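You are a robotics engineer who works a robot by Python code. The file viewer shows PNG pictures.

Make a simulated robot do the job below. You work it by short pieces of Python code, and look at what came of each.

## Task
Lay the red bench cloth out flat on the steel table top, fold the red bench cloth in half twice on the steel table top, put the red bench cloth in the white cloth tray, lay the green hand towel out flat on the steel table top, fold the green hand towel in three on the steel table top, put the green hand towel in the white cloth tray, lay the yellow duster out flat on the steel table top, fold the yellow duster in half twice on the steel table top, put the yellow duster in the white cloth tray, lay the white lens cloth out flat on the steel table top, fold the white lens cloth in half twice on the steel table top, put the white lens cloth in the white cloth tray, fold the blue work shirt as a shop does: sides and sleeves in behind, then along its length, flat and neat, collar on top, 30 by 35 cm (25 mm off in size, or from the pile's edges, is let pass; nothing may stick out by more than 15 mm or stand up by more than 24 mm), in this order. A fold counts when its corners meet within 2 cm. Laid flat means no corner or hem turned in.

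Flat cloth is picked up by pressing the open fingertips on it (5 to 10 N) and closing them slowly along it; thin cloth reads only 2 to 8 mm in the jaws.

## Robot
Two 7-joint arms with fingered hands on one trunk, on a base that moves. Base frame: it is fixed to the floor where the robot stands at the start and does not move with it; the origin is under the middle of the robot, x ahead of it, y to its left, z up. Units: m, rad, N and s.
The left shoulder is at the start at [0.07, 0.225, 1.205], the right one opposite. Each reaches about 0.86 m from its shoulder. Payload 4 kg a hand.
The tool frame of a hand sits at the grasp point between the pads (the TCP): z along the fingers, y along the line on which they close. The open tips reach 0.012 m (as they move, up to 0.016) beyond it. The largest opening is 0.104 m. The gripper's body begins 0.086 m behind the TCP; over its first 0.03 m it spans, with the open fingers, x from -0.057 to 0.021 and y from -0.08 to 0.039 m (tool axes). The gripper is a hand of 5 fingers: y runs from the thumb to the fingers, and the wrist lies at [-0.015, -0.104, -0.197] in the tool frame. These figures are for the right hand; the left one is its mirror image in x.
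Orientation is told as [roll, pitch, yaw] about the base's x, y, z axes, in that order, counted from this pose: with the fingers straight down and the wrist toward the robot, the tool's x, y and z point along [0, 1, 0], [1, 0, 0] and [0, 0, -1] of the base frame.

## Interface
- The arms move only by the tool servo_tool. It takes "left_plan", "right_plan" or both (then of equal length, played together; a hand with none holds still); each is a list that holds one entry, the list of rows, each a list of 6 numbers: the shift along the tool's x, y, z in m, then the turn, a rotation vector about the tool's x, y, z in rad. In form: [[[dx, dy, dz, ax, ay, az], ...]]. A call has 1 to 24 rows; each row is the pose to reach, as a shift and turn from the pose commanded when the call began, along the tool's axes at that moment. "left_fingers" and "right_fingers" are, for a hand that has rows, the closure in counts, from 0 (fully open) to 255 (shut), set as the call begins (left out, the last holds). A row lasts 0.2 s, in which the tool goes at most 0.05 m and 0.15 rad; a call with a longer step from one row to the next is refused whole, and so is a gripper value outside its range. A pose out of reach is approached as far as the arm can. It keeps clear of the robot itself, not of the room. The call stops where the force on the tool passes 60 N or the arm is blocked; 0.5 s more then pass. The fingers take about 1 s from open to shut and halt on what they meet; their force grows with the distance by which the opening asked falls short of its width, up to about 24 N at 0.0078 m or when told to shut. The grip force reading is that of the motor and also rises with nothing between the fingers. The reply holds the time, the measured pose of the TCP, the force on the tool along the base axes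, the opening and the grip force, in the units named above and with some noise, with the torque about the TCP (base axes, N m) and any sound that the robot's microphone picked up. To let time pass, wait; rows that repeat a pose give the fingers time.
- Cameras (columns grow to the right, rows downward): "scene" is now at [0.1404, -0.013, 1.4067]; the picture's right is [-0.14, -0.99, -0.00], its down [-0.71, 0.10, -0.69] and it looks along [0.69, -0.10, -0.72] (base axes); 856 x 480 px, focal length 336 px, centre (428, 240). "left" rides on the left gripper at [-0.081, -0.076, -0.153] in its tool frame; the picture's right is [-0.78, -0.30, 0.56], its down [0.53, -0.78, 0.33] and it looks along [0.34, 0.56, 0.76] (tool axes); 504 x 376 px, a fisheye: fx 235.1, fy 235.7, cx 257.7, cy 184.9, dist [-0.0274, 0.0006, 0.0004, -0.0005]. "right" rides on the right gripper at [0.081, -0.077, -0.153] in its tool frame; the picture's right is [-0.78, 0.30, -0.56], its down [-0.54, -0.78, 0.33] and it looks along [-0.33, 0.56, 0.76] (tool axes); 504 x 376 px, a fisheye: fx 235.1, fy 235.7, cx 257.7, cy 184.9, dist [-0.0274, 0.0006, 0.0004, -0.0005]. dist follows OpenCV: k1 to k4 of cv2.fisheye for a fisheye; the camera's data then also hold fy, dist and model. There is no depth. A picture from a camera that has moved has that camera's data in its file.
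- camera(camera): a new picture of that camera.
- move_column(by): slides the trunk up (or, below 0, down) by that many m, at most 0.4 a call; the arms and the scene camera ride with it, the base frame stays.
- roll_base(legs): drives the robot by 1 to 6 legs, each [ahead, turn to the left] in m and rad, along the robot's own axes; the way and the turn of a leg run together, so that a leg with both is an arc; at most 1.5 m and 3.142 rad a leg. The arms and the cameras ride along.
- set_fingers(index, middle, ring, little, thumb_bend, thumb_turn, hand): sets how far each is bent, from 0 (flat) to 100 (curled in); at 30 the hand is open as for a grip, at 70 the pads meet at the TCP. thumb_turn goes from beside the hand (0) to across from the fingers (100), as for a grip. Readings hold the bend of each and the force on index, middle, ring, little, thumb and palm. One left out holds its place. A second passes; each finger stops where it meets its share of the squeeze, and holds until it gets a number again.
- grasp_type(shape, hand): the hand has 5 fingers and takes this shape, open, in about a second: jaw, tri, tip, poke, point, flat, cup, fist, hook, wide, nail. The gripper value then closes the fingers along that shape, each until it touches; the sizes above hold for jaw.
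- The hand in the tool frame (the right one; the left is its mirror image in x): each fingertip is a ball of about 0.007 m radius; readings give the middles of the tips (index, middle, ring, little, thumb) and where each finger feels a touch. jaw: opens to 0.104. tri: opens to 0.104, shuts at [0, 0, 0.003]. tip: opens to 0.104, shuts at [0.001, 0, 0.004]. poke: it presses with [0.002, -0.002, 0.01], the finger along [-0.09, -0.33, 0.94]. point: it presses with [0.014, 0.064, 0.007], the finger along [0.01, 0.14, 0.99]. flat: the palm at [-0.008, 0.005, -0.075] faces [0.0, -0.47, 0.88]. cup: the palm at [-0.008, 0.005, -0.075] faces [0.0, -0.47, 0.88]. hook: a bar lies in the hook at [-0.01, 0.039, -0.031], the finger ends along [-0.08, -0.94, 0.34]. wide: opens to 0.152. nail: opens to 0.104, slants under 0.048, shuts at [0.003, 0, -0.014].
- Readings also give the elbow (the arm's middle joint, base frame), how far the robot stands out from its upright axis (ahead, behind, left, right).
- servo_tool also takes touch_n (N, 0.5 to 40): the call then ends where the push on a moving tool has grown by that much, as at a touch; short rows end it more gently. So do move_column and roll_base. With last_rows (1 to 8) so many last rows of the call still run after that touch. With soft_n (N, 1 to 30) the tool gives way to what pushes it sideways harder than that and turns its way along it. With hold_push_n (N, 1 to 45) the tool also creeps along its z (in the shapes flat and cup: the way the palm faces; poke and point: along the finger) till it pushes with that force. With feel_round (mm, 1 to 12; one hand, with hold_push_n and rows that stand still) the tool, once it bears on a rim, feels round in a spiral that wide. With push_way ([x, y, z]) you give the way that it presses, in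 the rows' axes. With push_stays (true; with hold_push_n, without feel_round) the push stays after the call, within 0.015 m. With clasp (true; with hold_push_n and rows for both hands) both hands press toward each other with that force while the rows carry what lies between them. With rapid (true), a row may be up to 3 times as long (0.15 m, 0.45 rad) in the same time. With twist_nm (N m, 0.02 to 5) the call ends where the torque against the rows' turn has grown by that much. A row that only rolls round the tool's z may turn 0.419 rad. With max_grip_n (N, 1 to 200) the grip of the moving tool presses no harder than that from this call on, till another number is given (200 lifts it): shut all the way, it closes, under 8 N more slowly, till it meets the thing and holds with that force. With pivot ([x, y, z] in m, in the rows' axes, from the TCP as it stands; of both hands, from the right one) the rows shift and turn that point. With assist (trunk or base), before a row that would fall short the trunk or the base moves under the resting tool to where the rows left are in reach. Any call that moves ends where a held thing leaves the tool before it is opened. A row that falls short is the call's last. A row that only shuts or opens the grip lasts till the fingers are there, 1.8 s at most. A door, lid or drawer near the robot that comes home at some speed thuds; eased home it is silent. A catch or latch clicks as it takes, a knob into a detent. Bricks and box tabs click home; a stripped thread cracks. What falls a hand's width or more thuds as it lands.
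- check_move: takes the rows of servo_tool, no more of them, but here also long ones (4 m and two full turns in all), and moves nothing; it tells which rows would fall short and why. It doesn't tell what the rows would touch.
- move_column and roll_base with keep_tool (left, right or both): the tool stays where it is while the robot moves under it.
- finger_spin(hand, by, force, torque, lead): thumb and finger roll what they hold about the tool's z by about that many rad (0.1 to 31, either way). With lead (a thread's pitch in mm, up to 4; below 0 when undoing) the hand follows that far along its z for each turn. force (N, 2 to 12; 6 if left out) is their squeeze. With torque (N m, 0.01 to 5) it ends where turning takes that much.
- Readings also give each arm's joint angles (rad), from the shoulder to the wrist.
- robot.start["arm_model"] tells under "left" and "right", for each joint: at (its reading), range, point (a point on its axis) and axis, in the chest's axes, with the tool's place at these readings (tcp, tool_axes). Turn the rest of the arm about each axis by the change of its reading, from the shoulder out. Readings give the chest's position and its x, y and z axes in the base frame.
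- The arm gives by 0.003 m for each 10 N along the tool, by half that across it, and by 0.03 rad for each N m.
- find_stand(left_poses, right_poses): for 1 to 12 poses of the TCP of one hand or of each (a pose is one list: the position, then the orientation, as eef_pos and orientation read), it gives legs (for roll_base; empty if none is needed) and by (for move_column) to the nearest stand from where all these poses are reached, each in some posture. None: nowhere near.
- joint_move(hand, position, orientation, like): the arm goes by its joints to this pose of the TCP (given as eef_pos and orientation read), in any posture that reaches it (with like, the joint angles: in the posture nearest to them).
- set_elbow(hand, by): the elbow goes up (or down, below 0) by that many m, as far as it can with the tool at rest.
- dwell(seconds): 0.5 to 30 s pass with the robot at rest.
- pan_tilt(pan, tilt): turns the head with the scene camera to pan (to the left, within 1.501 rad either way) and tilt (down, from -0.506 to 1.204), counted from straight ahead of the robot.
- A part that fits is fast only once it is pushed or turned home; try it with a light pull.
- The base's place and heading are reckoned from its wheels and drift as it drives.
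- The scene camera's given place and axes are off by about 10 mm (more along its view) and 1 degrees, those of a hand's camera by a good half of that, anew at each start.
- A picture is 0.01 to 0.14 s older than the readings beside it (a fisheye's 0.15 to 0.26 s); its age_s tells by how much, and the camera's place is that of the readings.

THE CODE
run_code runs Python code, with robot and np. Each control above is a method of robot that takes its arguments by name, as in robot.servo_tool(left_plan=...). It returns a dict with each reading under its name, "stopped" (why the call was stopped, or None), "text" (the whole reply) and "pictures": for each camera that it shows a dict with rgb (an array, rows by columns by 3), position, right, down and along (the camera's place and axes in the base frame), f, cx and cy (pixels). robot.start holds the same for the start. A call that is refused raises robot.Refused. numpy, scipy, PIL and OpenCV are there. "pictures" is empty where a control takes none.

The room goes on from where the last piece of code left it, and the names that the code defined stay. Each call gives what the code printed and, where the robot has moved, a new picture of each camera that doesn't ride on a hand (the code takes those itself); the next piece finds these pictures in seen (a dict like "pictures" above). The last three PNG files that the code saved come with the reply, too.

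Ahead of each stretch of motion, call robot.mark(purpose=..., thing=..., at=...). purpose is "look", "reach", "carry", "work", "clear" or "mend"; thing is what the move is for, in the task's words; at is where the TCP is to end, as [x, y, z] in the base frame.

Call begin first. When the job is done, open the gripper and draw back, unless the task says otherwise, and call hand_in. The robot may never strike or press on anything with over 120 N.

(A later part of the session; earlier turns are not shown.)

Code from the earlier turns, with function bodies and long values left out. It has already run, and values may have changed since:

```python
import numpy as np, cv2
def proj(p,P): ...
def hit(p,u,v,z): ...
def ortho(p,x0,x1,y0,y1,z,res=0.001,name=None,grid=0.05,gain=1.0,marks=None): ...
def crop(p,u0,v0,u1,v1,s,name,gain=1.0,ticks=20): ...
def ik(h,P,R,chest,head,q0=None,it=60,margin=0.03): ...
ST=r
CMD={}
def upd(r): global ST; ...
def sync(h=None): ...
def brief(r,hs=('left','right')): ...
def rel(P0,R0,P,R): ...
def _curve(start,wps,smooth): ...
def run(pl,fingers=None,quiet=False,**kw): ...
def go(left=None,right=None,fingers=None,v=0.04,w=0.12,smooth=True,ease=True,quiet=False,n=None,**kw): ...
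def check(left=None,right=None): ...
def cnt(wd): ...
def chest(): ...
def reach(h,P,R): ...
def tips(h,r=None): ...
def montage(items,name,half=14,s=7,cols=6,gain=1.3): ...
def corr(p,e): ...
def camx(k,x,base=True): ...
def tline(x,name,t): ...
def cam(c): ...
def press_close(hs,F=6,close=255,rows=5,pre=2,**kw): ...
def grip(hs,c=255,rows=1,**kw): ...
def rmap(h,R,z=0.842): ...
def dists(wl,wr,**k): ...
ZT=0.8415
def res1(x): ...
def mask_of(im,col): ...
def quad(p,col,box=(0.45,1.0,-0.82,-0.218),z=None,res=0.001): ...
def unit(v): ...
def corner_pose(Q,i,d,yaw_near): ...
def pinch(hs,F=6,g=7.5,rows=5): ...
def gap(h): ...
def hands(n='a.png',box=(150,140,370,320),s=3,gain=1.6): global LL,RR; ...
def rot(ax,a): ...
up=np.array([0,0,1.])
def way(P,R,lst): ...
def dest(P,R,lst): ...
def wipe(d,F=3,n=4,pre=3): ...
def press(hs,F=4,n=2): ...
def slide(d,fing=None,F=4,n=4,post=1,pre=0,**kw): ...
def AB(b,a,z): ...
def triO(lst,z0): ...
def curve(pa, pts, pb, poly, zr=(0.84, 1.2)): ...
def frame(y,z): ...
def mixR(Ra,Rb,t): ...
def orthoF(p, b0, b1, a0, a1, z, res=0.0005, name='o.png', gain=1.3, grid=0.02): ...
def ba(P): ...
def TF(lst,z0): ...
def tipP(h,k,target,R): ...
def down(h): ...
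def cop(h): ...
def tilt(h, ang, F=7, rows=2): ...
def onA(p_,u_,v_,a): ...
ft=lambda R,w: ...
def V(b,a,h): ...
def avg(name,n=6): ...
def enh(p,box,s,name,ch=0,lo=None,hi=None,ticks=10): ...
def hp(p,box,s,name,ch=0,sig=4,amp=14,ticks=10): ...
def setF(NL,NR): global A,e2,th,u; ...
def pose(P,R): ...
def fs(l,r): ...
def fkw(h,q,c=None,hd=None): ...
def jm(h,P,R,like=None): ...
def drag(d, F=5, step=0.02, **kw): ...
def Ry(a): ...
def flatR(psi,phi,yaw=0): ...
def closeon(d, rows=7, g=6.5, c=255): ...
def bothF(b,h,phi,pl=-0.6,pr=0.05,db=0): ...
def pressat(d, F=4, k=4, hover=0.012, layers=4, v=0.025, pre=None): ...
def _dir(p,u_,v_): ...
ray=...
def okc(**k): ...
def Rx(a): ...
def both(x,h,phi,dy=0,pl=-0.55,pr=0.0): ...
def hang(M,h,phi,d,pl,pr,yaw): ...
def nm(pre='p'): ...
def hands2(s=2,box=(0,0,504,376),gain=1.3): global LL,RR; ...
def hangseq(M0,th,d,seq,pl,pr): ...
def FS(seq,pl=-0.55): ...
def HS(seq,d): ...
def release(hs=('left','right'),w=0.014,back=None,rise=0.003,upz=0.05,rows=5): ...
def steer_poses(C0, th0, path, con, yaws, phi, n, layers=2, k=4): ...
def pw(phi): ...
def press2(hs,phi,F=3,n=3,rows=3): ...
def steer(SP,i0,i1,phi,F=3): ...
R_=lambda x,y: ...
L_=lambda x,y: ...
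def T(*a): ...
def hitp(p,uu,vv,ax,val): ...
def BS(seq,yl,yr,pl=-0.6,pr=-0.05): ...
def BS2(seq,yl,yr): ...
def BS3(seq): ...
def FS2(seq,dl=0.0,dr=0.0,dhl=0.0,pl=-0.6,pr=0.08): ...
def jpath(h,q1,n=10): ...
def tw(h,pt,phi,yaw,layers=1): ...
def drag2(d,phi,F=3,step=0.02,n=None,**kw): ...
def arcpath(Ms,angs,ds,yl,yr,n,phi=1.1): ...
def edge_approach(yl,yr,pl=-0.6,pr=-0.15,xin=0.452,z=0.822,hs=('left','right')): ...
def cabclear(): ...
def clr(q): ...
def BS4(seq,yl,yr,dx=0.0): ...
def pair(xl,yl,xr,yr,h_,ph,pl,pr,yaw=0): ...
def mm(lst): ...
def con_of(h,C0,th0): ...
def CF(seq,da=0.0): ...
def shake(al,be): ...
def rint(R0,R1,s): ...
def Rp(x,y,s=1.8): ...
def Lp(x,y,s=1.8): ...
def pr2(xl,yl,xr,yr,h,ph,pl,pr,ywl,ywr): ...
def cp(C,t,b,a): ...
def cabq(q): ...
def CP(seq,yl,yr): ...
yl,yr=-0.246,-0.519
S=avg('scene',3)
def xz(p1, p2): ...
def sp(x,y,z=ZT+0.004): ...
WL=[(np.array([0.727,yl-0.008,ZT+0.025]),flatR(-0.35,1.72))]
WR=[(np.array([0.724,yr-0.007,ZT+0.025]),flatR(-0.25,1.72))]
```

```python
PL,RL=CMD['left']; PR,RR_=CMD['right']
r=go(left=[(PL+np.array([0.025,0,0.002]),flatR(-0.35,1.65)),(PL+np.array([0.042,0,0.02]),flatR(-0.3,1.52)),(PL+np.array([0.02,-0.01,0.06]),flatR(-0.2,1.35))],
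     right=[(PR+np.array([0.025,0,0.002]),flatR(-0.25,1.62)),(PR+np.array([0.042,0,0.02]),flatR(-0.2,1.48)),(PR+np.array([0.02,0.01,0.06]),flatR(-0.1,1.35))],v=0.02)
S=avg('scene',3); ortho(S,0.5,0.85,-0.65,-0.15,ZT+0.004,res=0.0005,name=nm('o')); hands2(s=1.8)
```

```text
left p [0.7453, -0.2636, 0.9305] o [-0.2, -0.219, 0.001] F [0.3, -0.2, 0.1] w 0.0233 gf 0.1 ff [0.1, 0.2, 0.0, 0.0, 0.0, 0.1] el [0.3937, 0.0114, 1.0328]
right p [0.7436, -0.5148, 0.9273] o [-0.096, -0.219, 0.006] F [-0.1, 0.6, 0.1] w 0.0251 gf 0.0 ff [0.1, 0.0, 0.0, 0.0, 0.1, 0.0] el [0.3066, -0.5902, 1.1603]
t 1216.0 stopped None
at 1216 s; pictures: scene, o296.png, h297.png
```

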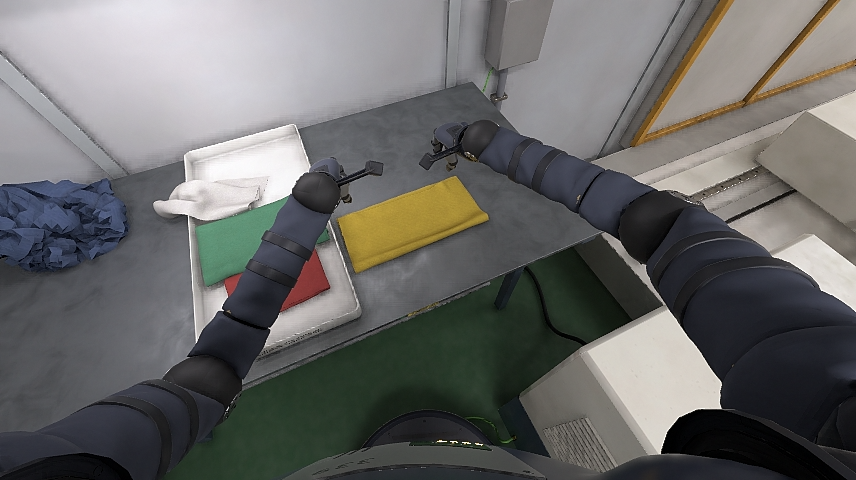

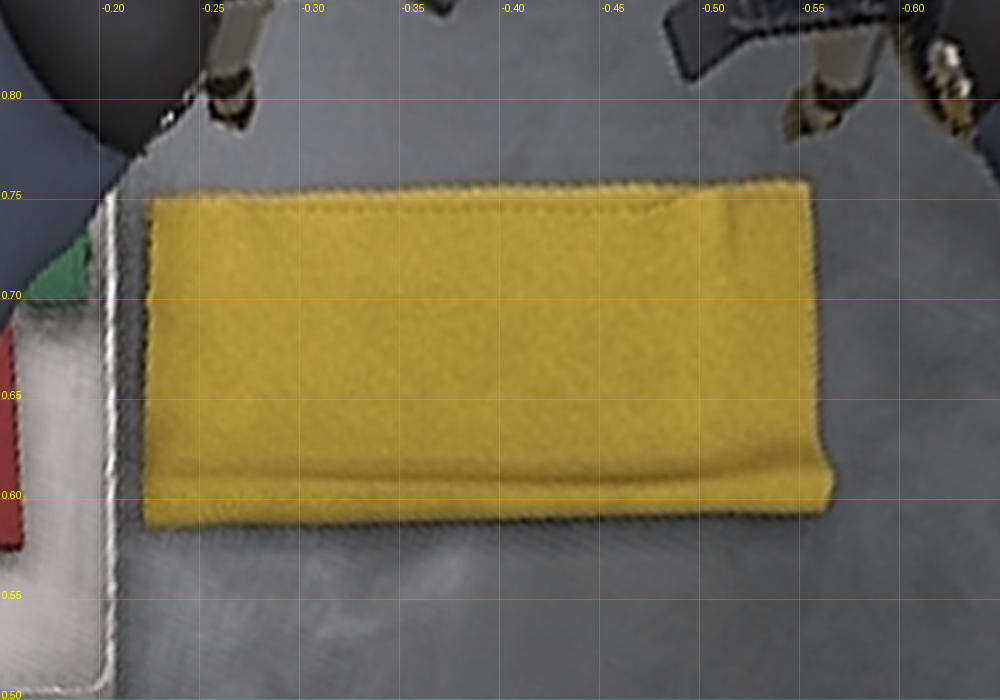

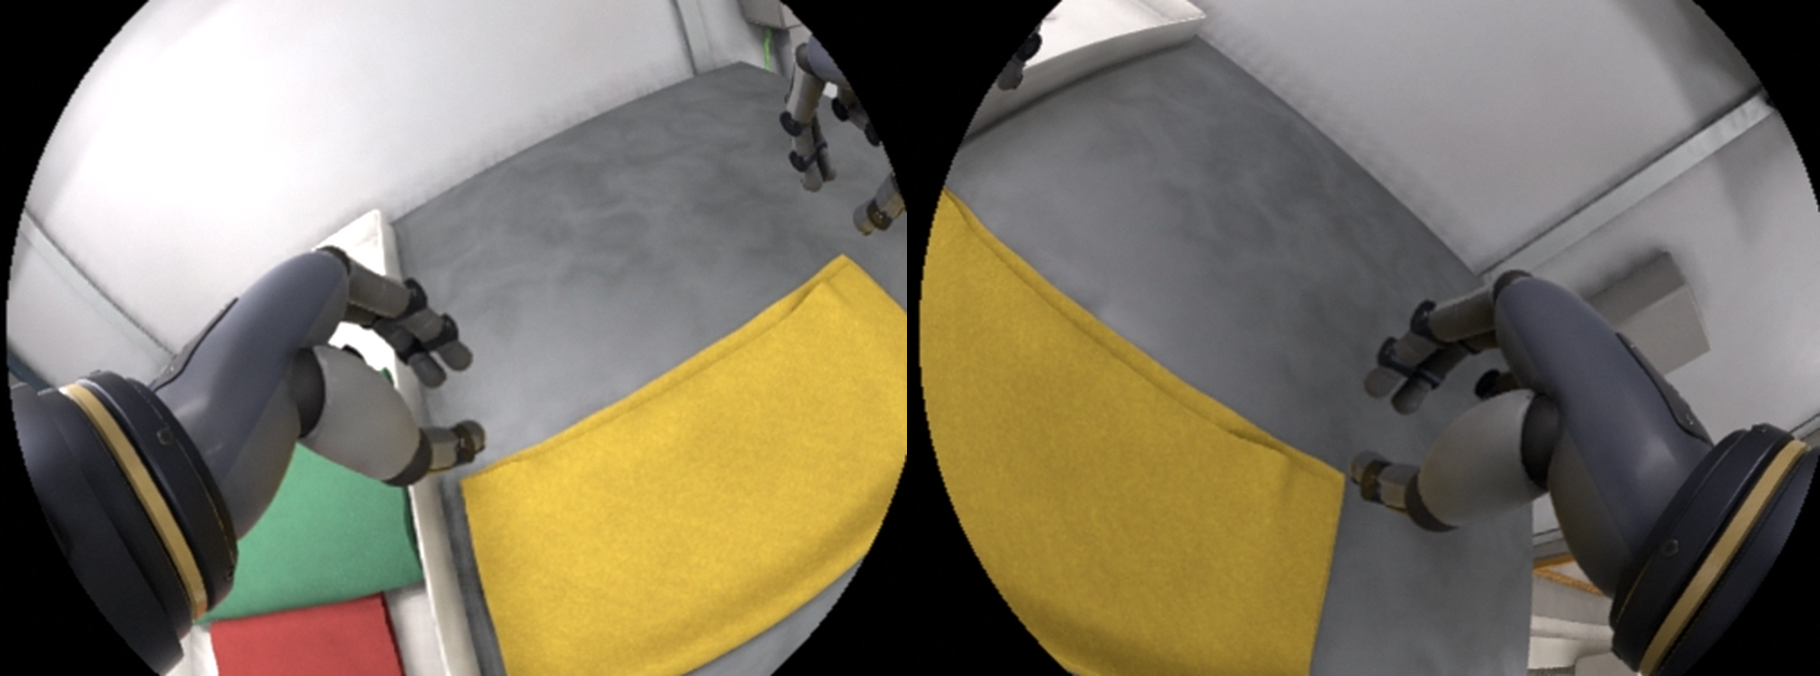

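```python
LL=avg('left',4); RR=avg('right',4)
ortho(LL,0.62,0.78,-0.33,-0.19,ZT+0.004,res=0.0002,name=nm('o'),grid=0.02,gain=1.1); ortho(RR,0.62,0.78,-0.60,-0.46,ZT+0.004,res=0.0002,name=nm('o'),grid=0.02,gain=1.6)
S=avg('scene',4); crop(S,325,165,505,285,7,nm('c'),gain=1.2)
```

```text
at 1216 s; pictures: o298.png, o299.png, c300.png
```

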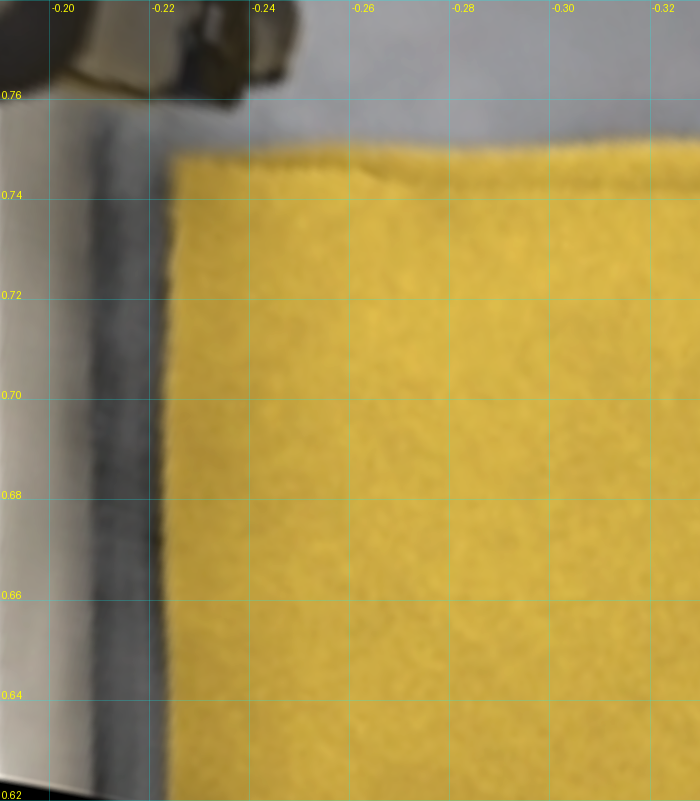

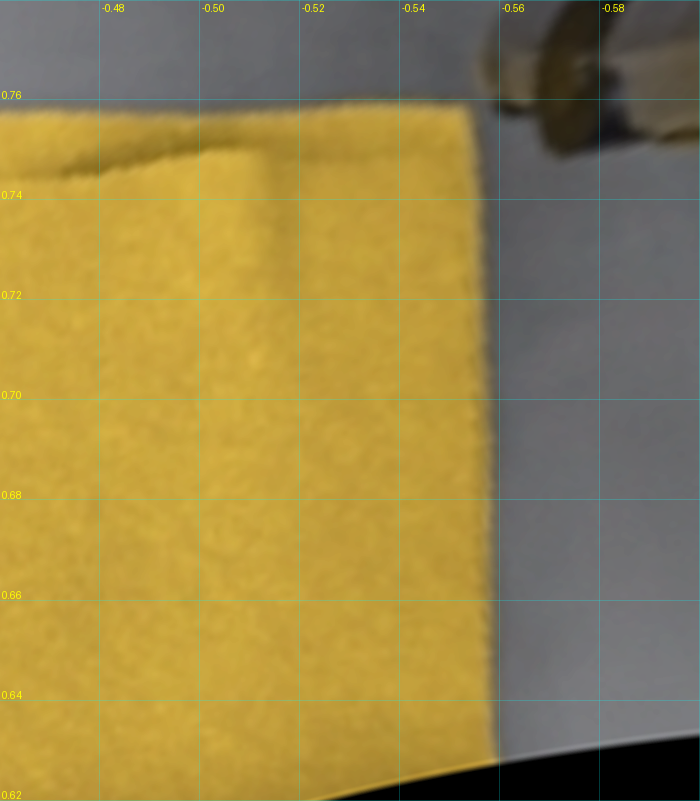

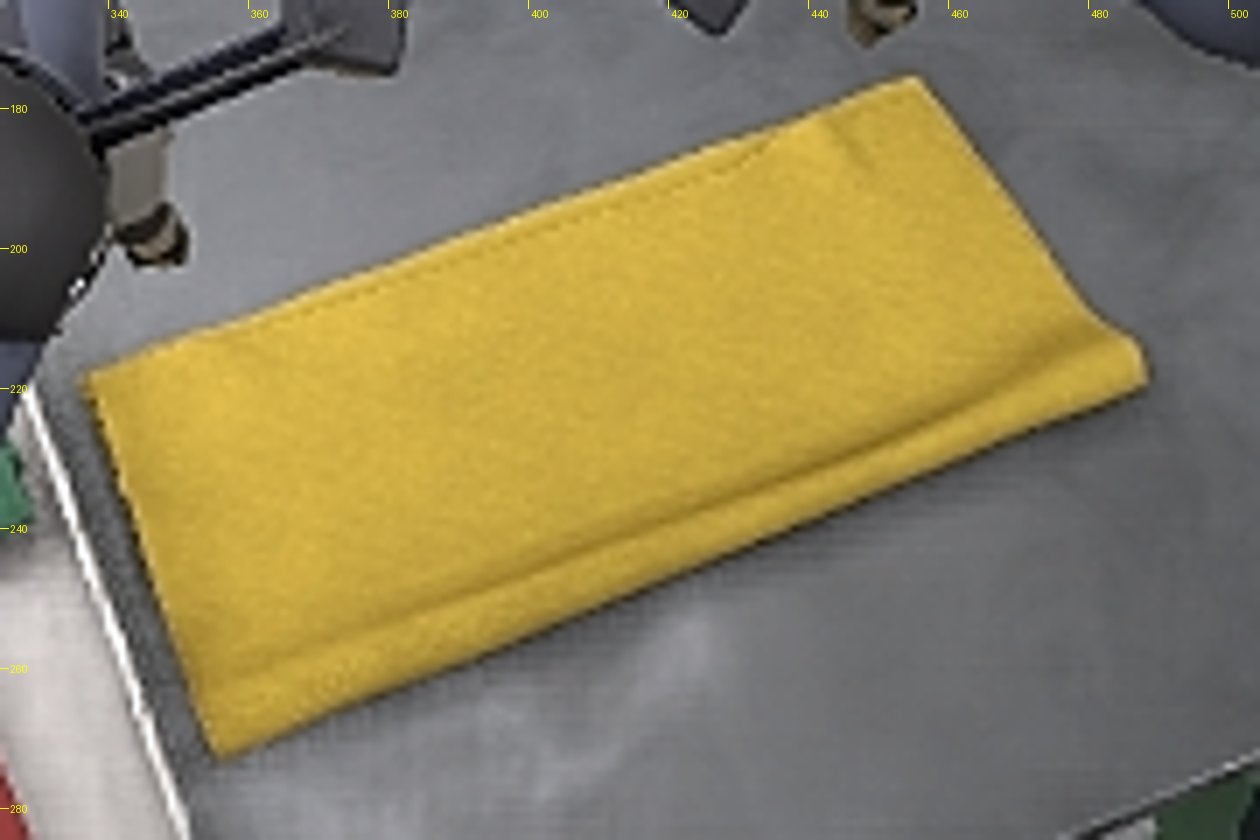

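```python
C0=np.array([0.669,-0.391]); th0=0.012; ph=1.15
PLt,RLt=tw('left',cp(C0,th0,-0.04,0.095),ph,-0.25,layers=2); PRt,RRt=tw('right',cp(C0,th0,0.038,-0.08),ph,0.4,layers=2)
con={'left':(-0.04,0.095),'right':(0.038,-0.08)}
path=[(0.665,-0.415,-0.4),(0.657,-0.407,-0.95),(0.637,-0.380,-1.45),(0.5875,-0.365,-1.571)]
yaws={'left':(-0.25,-0.8),'right':(0.4,0.25)}
SP=steer_poses(C0,th0,path,con,yaws,ph,16,layers=2)
print(check(left=[(PLt+up*0.03,RLt)]+SP['left'],right=[(PRt+up*0.03,RRt)]+SP['right'])['text'][:300])
```

```text
every row is in reach
left fingertips at the last pose, as now bent (base frame): [[0.7, -0.357, 0.866], [0.713, -0.345, 0.866], [0.691, -0.299, 0.91], [0.697, -0.288, 0.916], [0.682, -0.325, 0.851]]
right fingertips at the last pose, as now bent (base frame): [[0.54, -0.385, 0.867], [0.544, -0.401, 0.867], [0.502, -0.43, 0.91], [0.502, -0.442, 0.916], [0.507, -0.403, 0.852]]
every row is in reach
left fingertips at the last pose, as now bent (base frame): [[0.7, -0.357, 0.866], [0.713, -0.345, 0.866], [0.691, -0.299, 0.91], [0.697, -0.288, 0.916], [0.682, -0.325, 0.851]]
right fingertips at the last pose, as now bent (base frame): [[0.54, -0.385, 0.867], [0.544, -0.401,
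at 1216 s; pictures: scene
```

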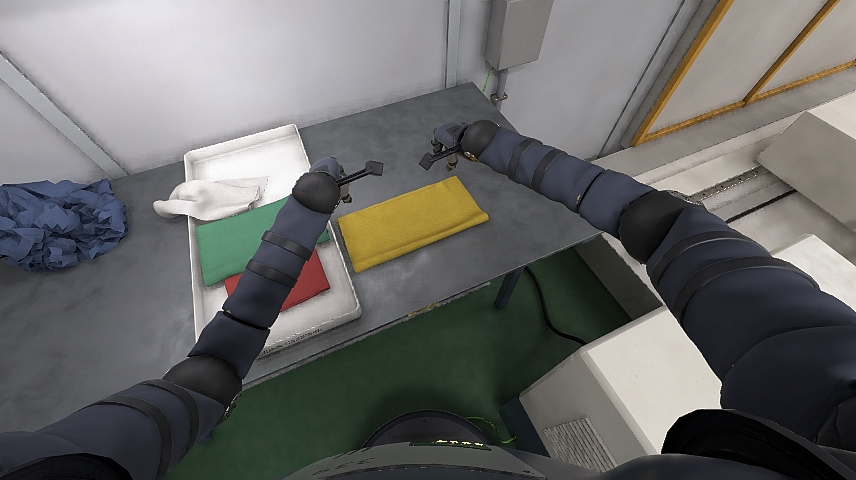

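```python
robot.mark(purpose='work',thing='yellow duster',at=[0.60,-0.365,0.862])
r=go(left=[(PLt+np.array([0.005,0,0.03]),RLt),(PLt+up*0.002,RLt)],right=[(PRt+np.array([0.005,0,0.03]),RRt),(PRt+up*0.002,RRt)],v=0.03)
press2(('left','right'),ph)
con={h:con_of(h,C0,th0) for h in ('left','right')}; print(con)
SP=steer_poses(C0,th0,path,con,yaws,ph,16,layers=2)
steer(SP,0,11,ph)
S=avg('scene',2); ortho(S,0.38,0.88,-0.65,-0.15,ZT+0.004,res=0.0005,name=nm('o')); hands2(s=1.8)
```

```text
left p [0.6439, -0.301, 0.8653] o [0.001, -0.414, -0.25] F [0.5, -0.6, 0.1] w 0.0233 gf 0.1 ff [0.0, 0.0, 0.0, 0.1, 0.1, 0.1] el [0.3403, 0.0343, 1.0096]
right p [0.7231, -0.4635, 0.8653] o [0.004, -0.421, 0.396] F [0.4, -0.6, 0.1] w 0.0251 gf 0.1 ff [0.1, 0.1, 0.0, 0.1, 0.1, 0.0] el [0.3411, -0.5851, 1.2076]
t 1218.3 stopped None 
press [([0.6439, -0.3005, 0.8614], [0.6, -0.5, -0.7], [0.1, 0.0, 0.1, 0.1, 0.0, 0.0]), ([0.7232, -0.4631, 0.8622], [0.3, -0.1, 0.0], [0.0, 0.1, 0.0, 0.1, 0.0, 0.0])]
press [([0.643, -0.3003, 0.8599], [0.4, 0.4, 2.6], [0.0, 0.0, 0.0, 0.1, 0.0, 0.0]), ([0.7223, -0.4625, 0.8607], [-1.2, 0.0, 3.7], [0.0, 0.0, 0.0, 0.0, 0.0, 0.0])]
{'left': (np.float64(-0.04041029299327775), np.float64(0.0948350248851662)), 'right': (np.float64(0.0380511294603178), np.float64(-0.07765084171697922))}
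left p [0.741, -0.34, 0.8615] o [0.005, -0.418, -0.749] F [1.0, -0.5, 2.2] w 0.0236 gf 0.1 ff [0.0, 0.0, 0.0, 0.0, 0.0, 0.1] el [0.4578, 0.0425, 1.0758]
right p [0.5836, -0.4285, 0.861] o [0.006, -0.418, 0.265] F [0.3, 0.4, 4.2] w 0.024 gf 0.0 ff [0.1, 0.1, 0.0, 0.0, 0.1, 0.1] el [0.2746, -0.6563, 1.2161]
t 1223.1 stopped None
at 1223 s; pictures: scene, o301.png, h302.png
```

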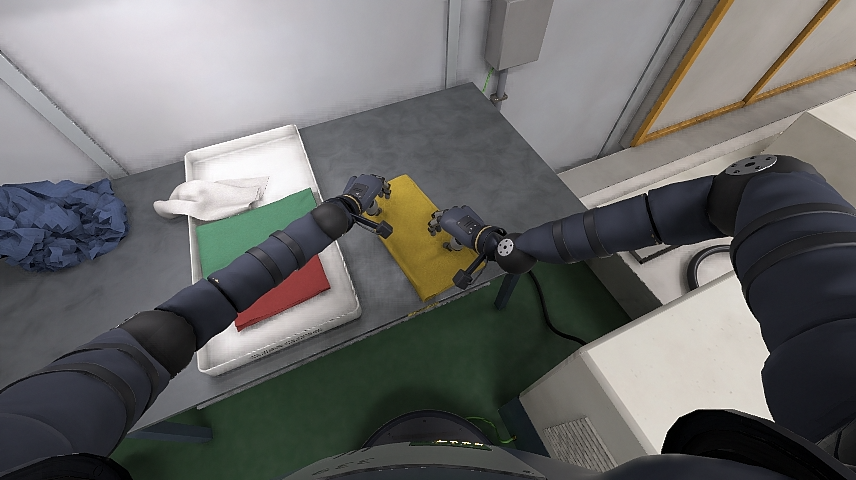

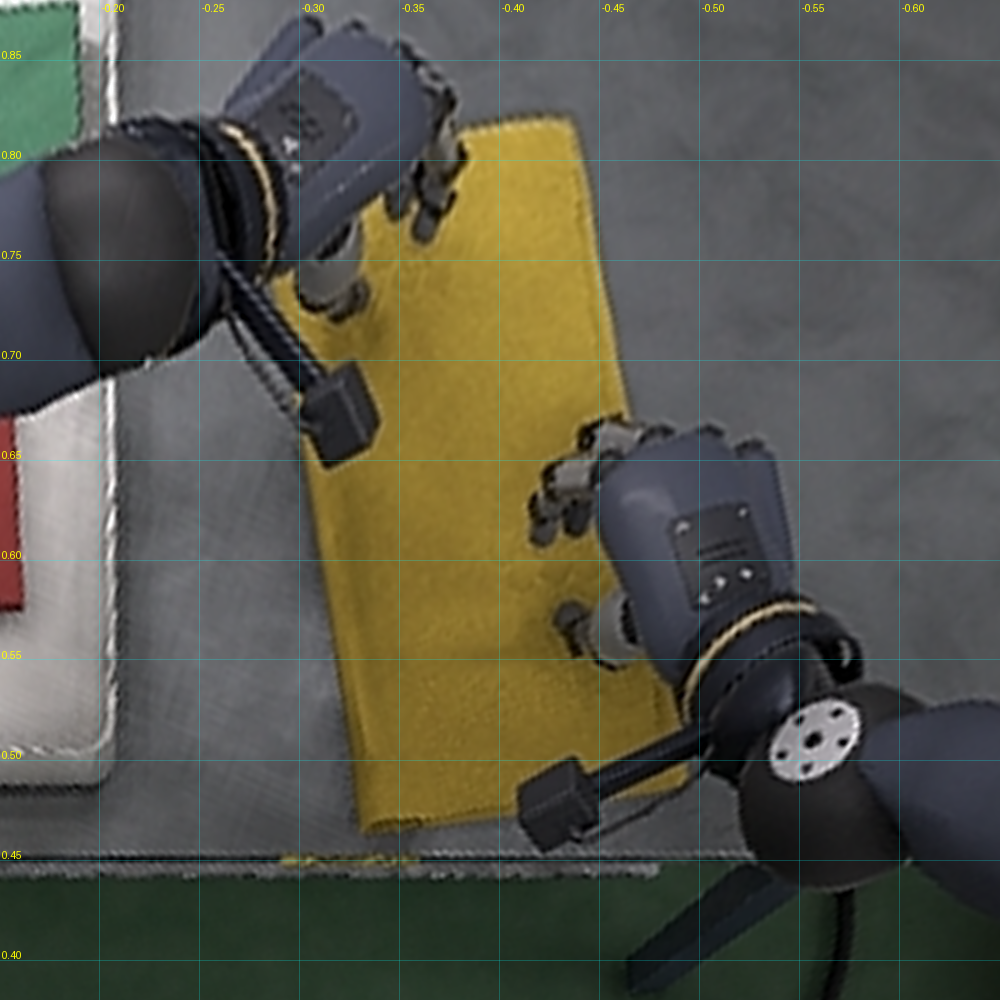

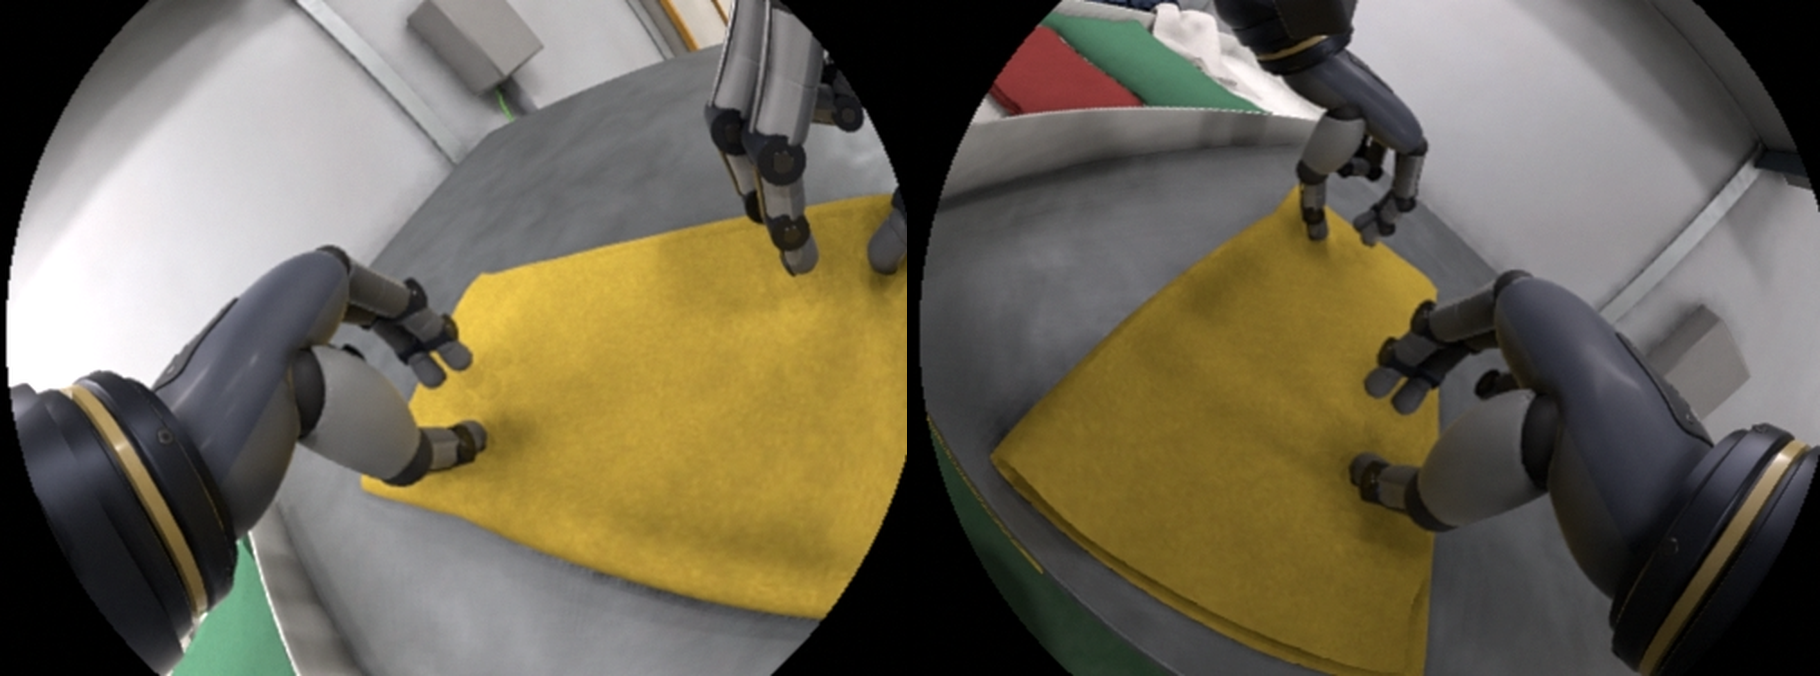

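```python
steer(SP,11,16,ph); print(cabclear())
S=avg('scene',3); ortho(S,0.38,0.83,-0.60,-0.15,ZT+0.004,res=0.0005,name=nm('o')); hands2(s=1.8)
```

```text
left p [0.6943, -0.3376, 0.8618] o [0.003, -0.42, -0.8] F [0.5, 0.2, 2.5] w 0.0248 gf 0.0 ff [0.0, 0.0, 0.0, 0.1, 0.0, 0.1] el [0.4403, 0.0649, 1.0634]
right p [0.5238, -0.3996, 0.8619] o [0.005, -0.419, 0.248] F [0.6, 0.1, 3.6] w 0.0237 gf 0.1 ff [0.0, 0.0, 0.0, 0.1, 0.1, 0.0] el [0.2627, -0.6631, 1.2068]
t 1224.6 stopped None 
0.182
at 1225 s; pictures: scene, o303.png, h304.png
```

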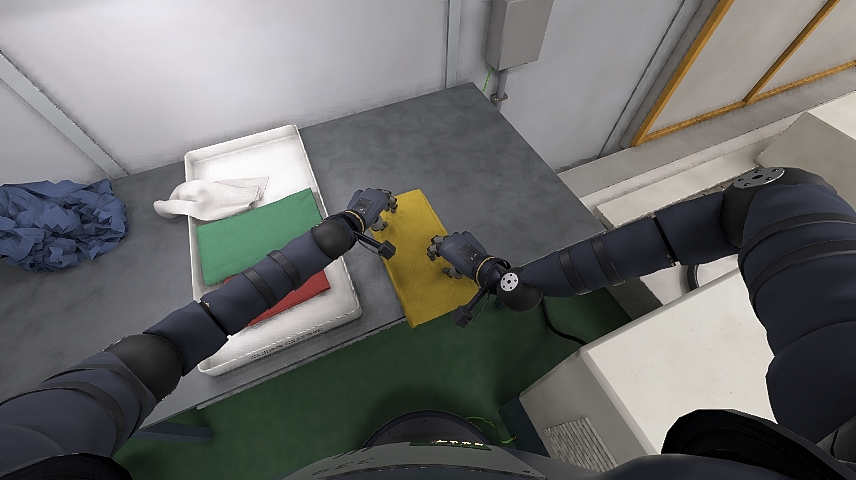

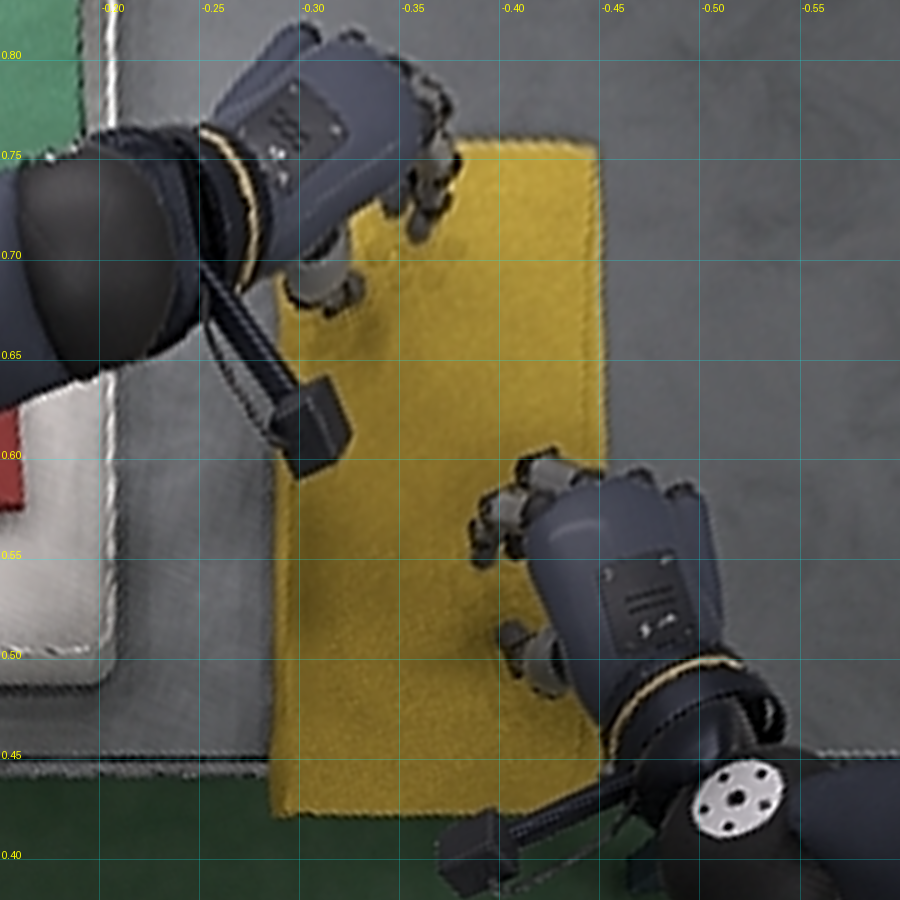

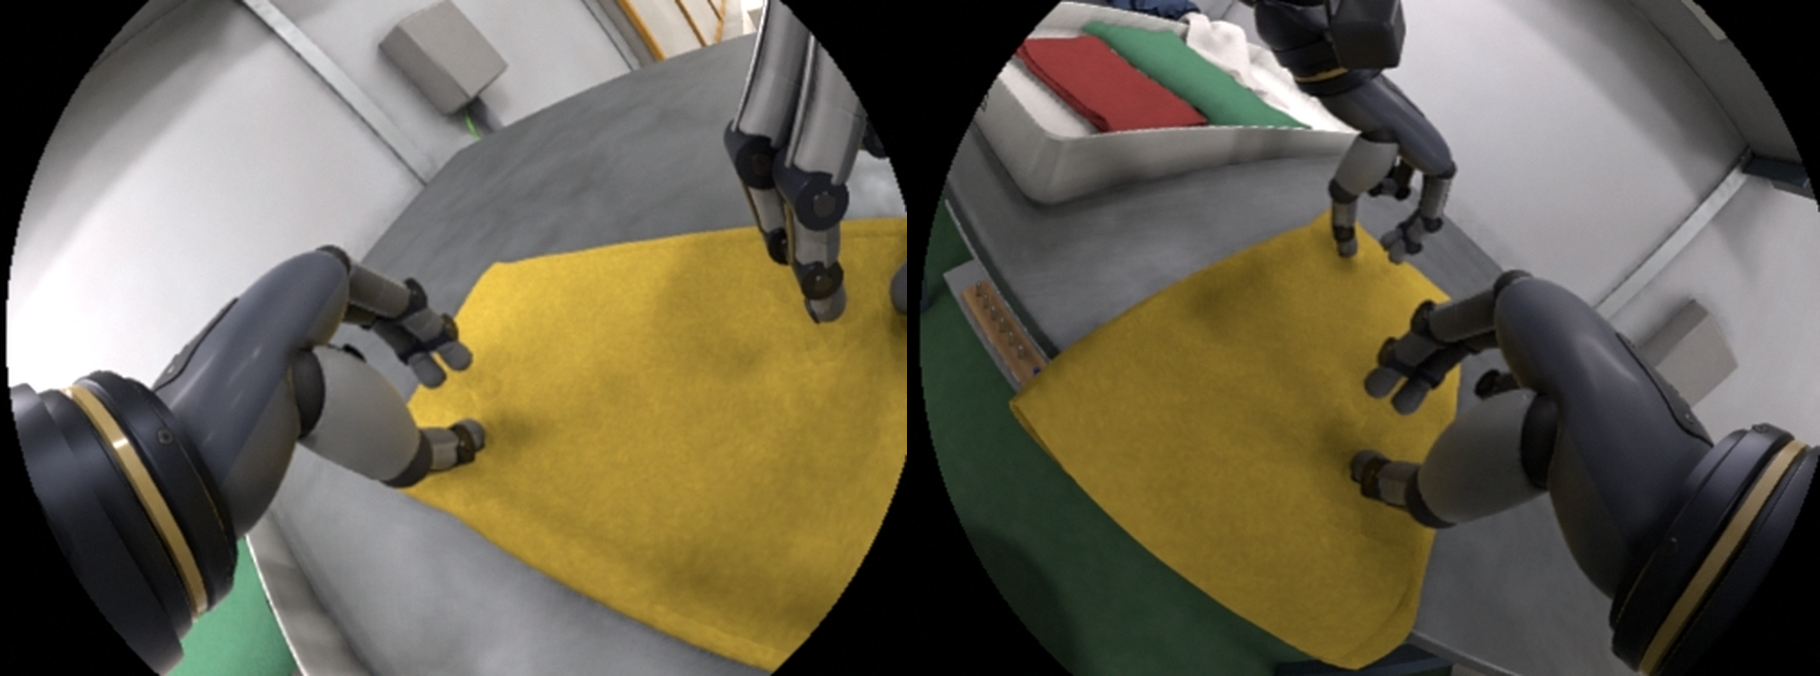

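```python
yl,yr=-0.309,-0.426
W=edge_approach(yl,yr,pl=-0.7,pr=-0.02,xin=0.455,z=0.823)
W['left'][1]=(np.array([0.45,-0.295,0.915]),flatR(-0.4,0.78,-0.35)); W['right'][1]=(np.array([0.43,-0.425,0.915]),flatR(0.05,0.8,0.05))
W['right'][2]=(np.array([0.385,yr,0.878]),W['right'][2][1]); W['right'][3]=(np.array([0.383,yr,0.827]),W['right'][3][1])
print(check(left=W['left'],right=W['right'])['text'][:0])
robot.mark(purpose='reach',thing='yellow duster',at=[0.44,-0.367,0.845])
r=go(left=W['left'][:1],right=W['right'][:1],v=0.03,quiet=True)
r=go(left=W['left'][1:2],right=W['right'][1:2],fingers={'left':cnt(0.064),'right':cnt(0.064)},v=0.04); print(cabclear(),ST['right_joint angles'])
```

```text
every row is in reach
left fingertips at the last pose, as now bent (base frame): [[0.456, -0.317, 0.84], [0.468, -0.303, 0.837], [0.428, -0.252, 0.819], [0.431, -0.239, 0.817], [0.454, -0.31, 0.801]]
right fingertips at the last pose, as now bent (base frame): [[0.464, -0.417, 0.839], [0.464, -0.434, 0.839], [0.401, -0.45, 0.826], [0.394, -0.462, 0.826], [0.456, -0.426, 0.801]]

left p [0.4506, -0.295, 0.9124] o [-0.398, -0.786, -0.358] F [-0.2, 0.4, 0.9] w 0.0659 gf 0.0 ff [0.1, 0.0, 0.0, 0.1, 0.0, 0.1] el [0.1496, 0.1272, 1.0264]
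right p [0.4297, -0.4254, 0.9127] o [0.049, -0.774, 0.051] F [0.6, -0.1, 0.5] w 0.0631 gf 0.0 ff [0.0, 0.0, 0.0, 0.1, 0.1, 0.0] el [0.1481, -0.6949, 1.1727]
t 1229.1 stopped None 
0.124 [0.871, 0.887, -2.147, 2.03, 1.962, 1.196, -0.944]
at 1229 s; pictures: scene
```

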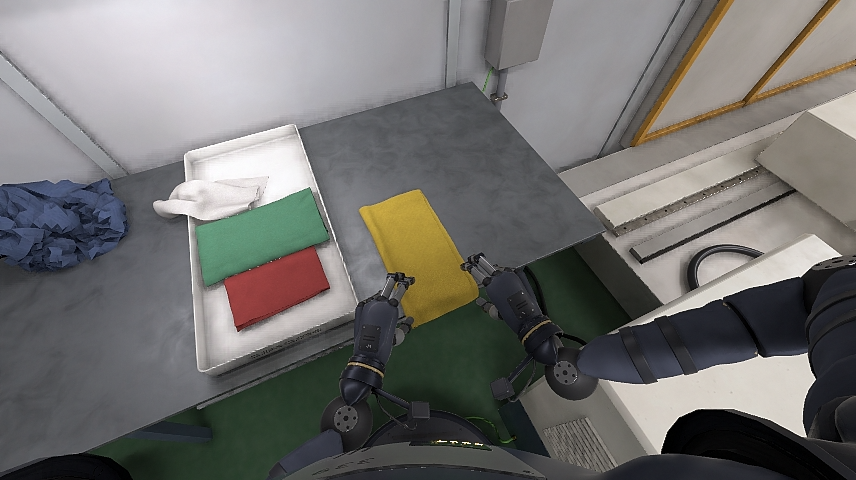

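```python
r=upd(robot.set_elbow(hand='right',by=-0.17)); brief(r,['right']); sync(); print(cabclear(), ST['right_joint angles'])
q=np.array(ST['right_joint angles'])
for P,R in W['right'][2:]:
    o=ik('right',P,R,*chest(),q0=q); q=o[0]; print(np.round(q,2),round(o[1],4),cabq(q)[:2])
```

```text
right p [0.4308, -0.424, 0.9125] o [0.048, -0.771, 0.057] F [-0.4, 0.2, 0.1] w 0.0631 gf 0.1 ff [0.0, 0.0, 0.0, 0.0, 0.1, 0.0] el [-0.0796, -0.5127, 1.0533]
t 1231.7 stopped None 
0.125 [-0.459, 0.508, -0.393, 2.026, 1.602, 0.094, -1.312]
[-0.32  0.63 -0.82  1.63  0.81  0.98 -0.52] 0.0 (0.071, array([-0.051, -0.551,  1.059]))
[-0.16  0.43 -0.91  1.09  0.63  1.41 -0.29] 0.0003 (0.056, array([ 0.007, -0.509,  1.019]))
[-0.01  0.32 -0.91  0.96  0.63  1.34 -0.25] 0.0001 (0.06, array([ 0.061, -0.496,  1.007]))
at 1232 s; pictures: scene
```

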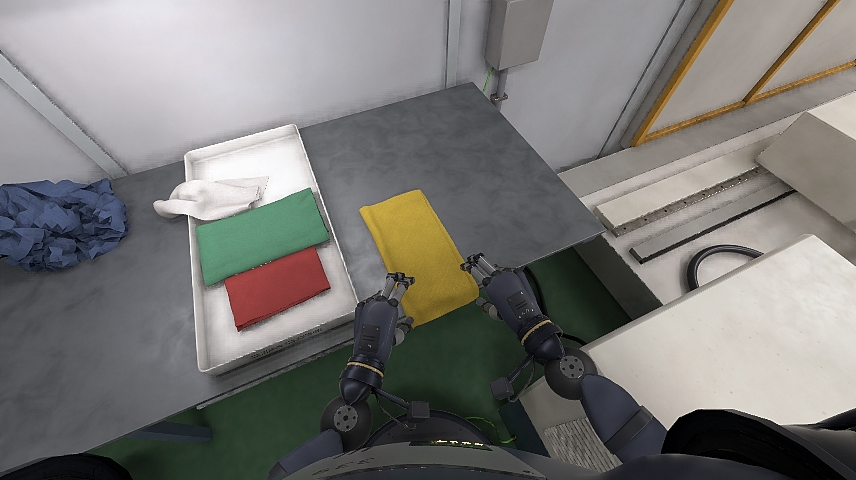

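```python
r=upd(robot.set_elbow(hand='right',by=-0.05)); brief(r,['right']); sync(); print(cabclear(), ST['right_joint angles'])
if ST['right_elbow'][1]>-0.47:
    r=go(left=W['left'][2:3],right=W['right'][2:3],v=0.03); print(cabclear(), ST['right_joint angles'])
```

```text
right p [0.4311, -0.4235, 0.9127] o [0.048, -0.772, 0.054] F [0.5, 0.1, -0.7] w 0.0631 gf 0.0 ff [0.0, 0.0, 0.0, 0.1, 0.1, 0.1] el [-0.0804, -0.4933, 1.05]
t 1232.3 stopped None 
0.125 [-0.485, 0.447, -0.337, 2.028, 1.588, 0.026, -1.337]
at 1232 s; pictures: scene
```

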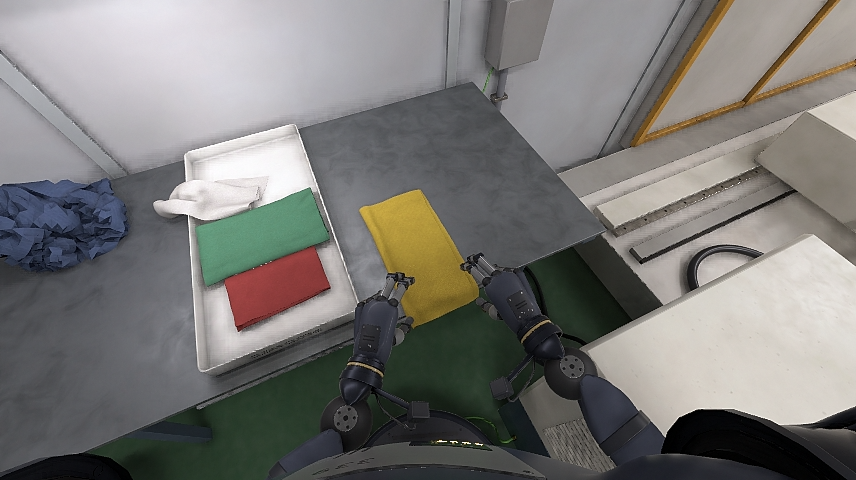

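```python
r=go(left=W['left'][2:3],right=[(np.array([0.388,yr,0.89]),flatR(-0.04,0.47))],v=0.03); print(cabclear(), ST['right_joint angles'])
if ST['right_elbow'][1]<-0.46:
    r=upd(robot.set_elbow(hand='right',by=-0.06)); brief(r,['right']); sync(); print(cabclear(), ST['right_joint angles'])
```

```text
left p [0.3896, -0.296, 0.8776] o [-0.636, -1.147, -0.036] F [0.6, -0.5, 0.6] w 0.0659 gf 0.1 ff [0.0, 0.1, 0.1, 0.1, 0.0, 0.0] el [0.1838, 0.1001, 1.011]
right p [0.3883, -0.4296, 0.8899] o [-0.043, -1.1, 0.001] F [0.6, -0.2, 0.2] w 0.0631 gf 0.1 ff [0.0, 0.0, 0.1, 0.1, 0.1, 0.1] el [-0.0661, -0.5446, 1.0619]
t 1234.5 stopped None 
0.085 [-0.401, 0.613, -0.712, 1.733, 0.817, 0.845, -0.572]
right p [0.3882, -0.4297, 0.8898] o [-0.039, -1.1, 0.004] F [0.3, 0.1, -0.3] w 0.0631 gf 0.1 ff [0.0, 0.0, 0.0, 0.0, 0.0, 0.0] el [-0.0968, -0.3882, 1.0481]
t 1236.2 stopped None 
0.1 [-0.628, 0.145, -0.145, 1.737, -0.197, 0.667, 0.19]
at 1236 s; pictures: scene
```

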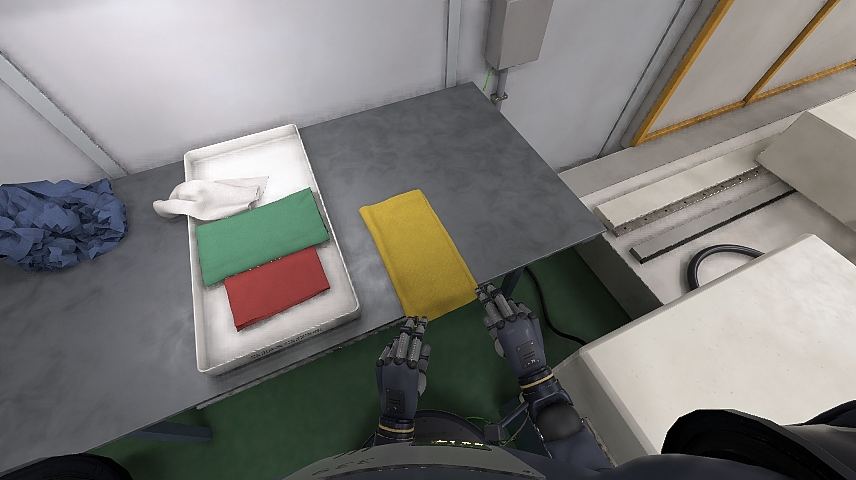

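```python
r=go(left=W['left'][3:4],right=W['right'][3:4],v=0.025); print(cabclear())
hands2(s=1.8); S=avg('scene',3); crop(S,380,260,510,350,8,nm('c'),gain=1.2)
```

```text
left p [0.3891, -0.2946, 0.827] o [-0.723, -1.377, 0.019] F [0.6, -0.1, -0.4] w 0.0659 gf 0.0 ff [0.0, 0.0, 0.1, 0.0, 0.1, 0.0] el [0.232, 0.0363, 0.9942]
right p [0.3831, -0.4247, 0.8277] o [-0.016, -1.369, -0.007] F [-0.1, -0.6, 0.8] w 0.0631 gf 0.1 ff [0.0, 0.0, 0.0, 0.1, 0.0, 0.1] el [-0.0182, -0.4089, 1.0117]
t 1237.8 stopped None 
0.1
at 1238 s; pictures: scene, h305.png, c306.png
```

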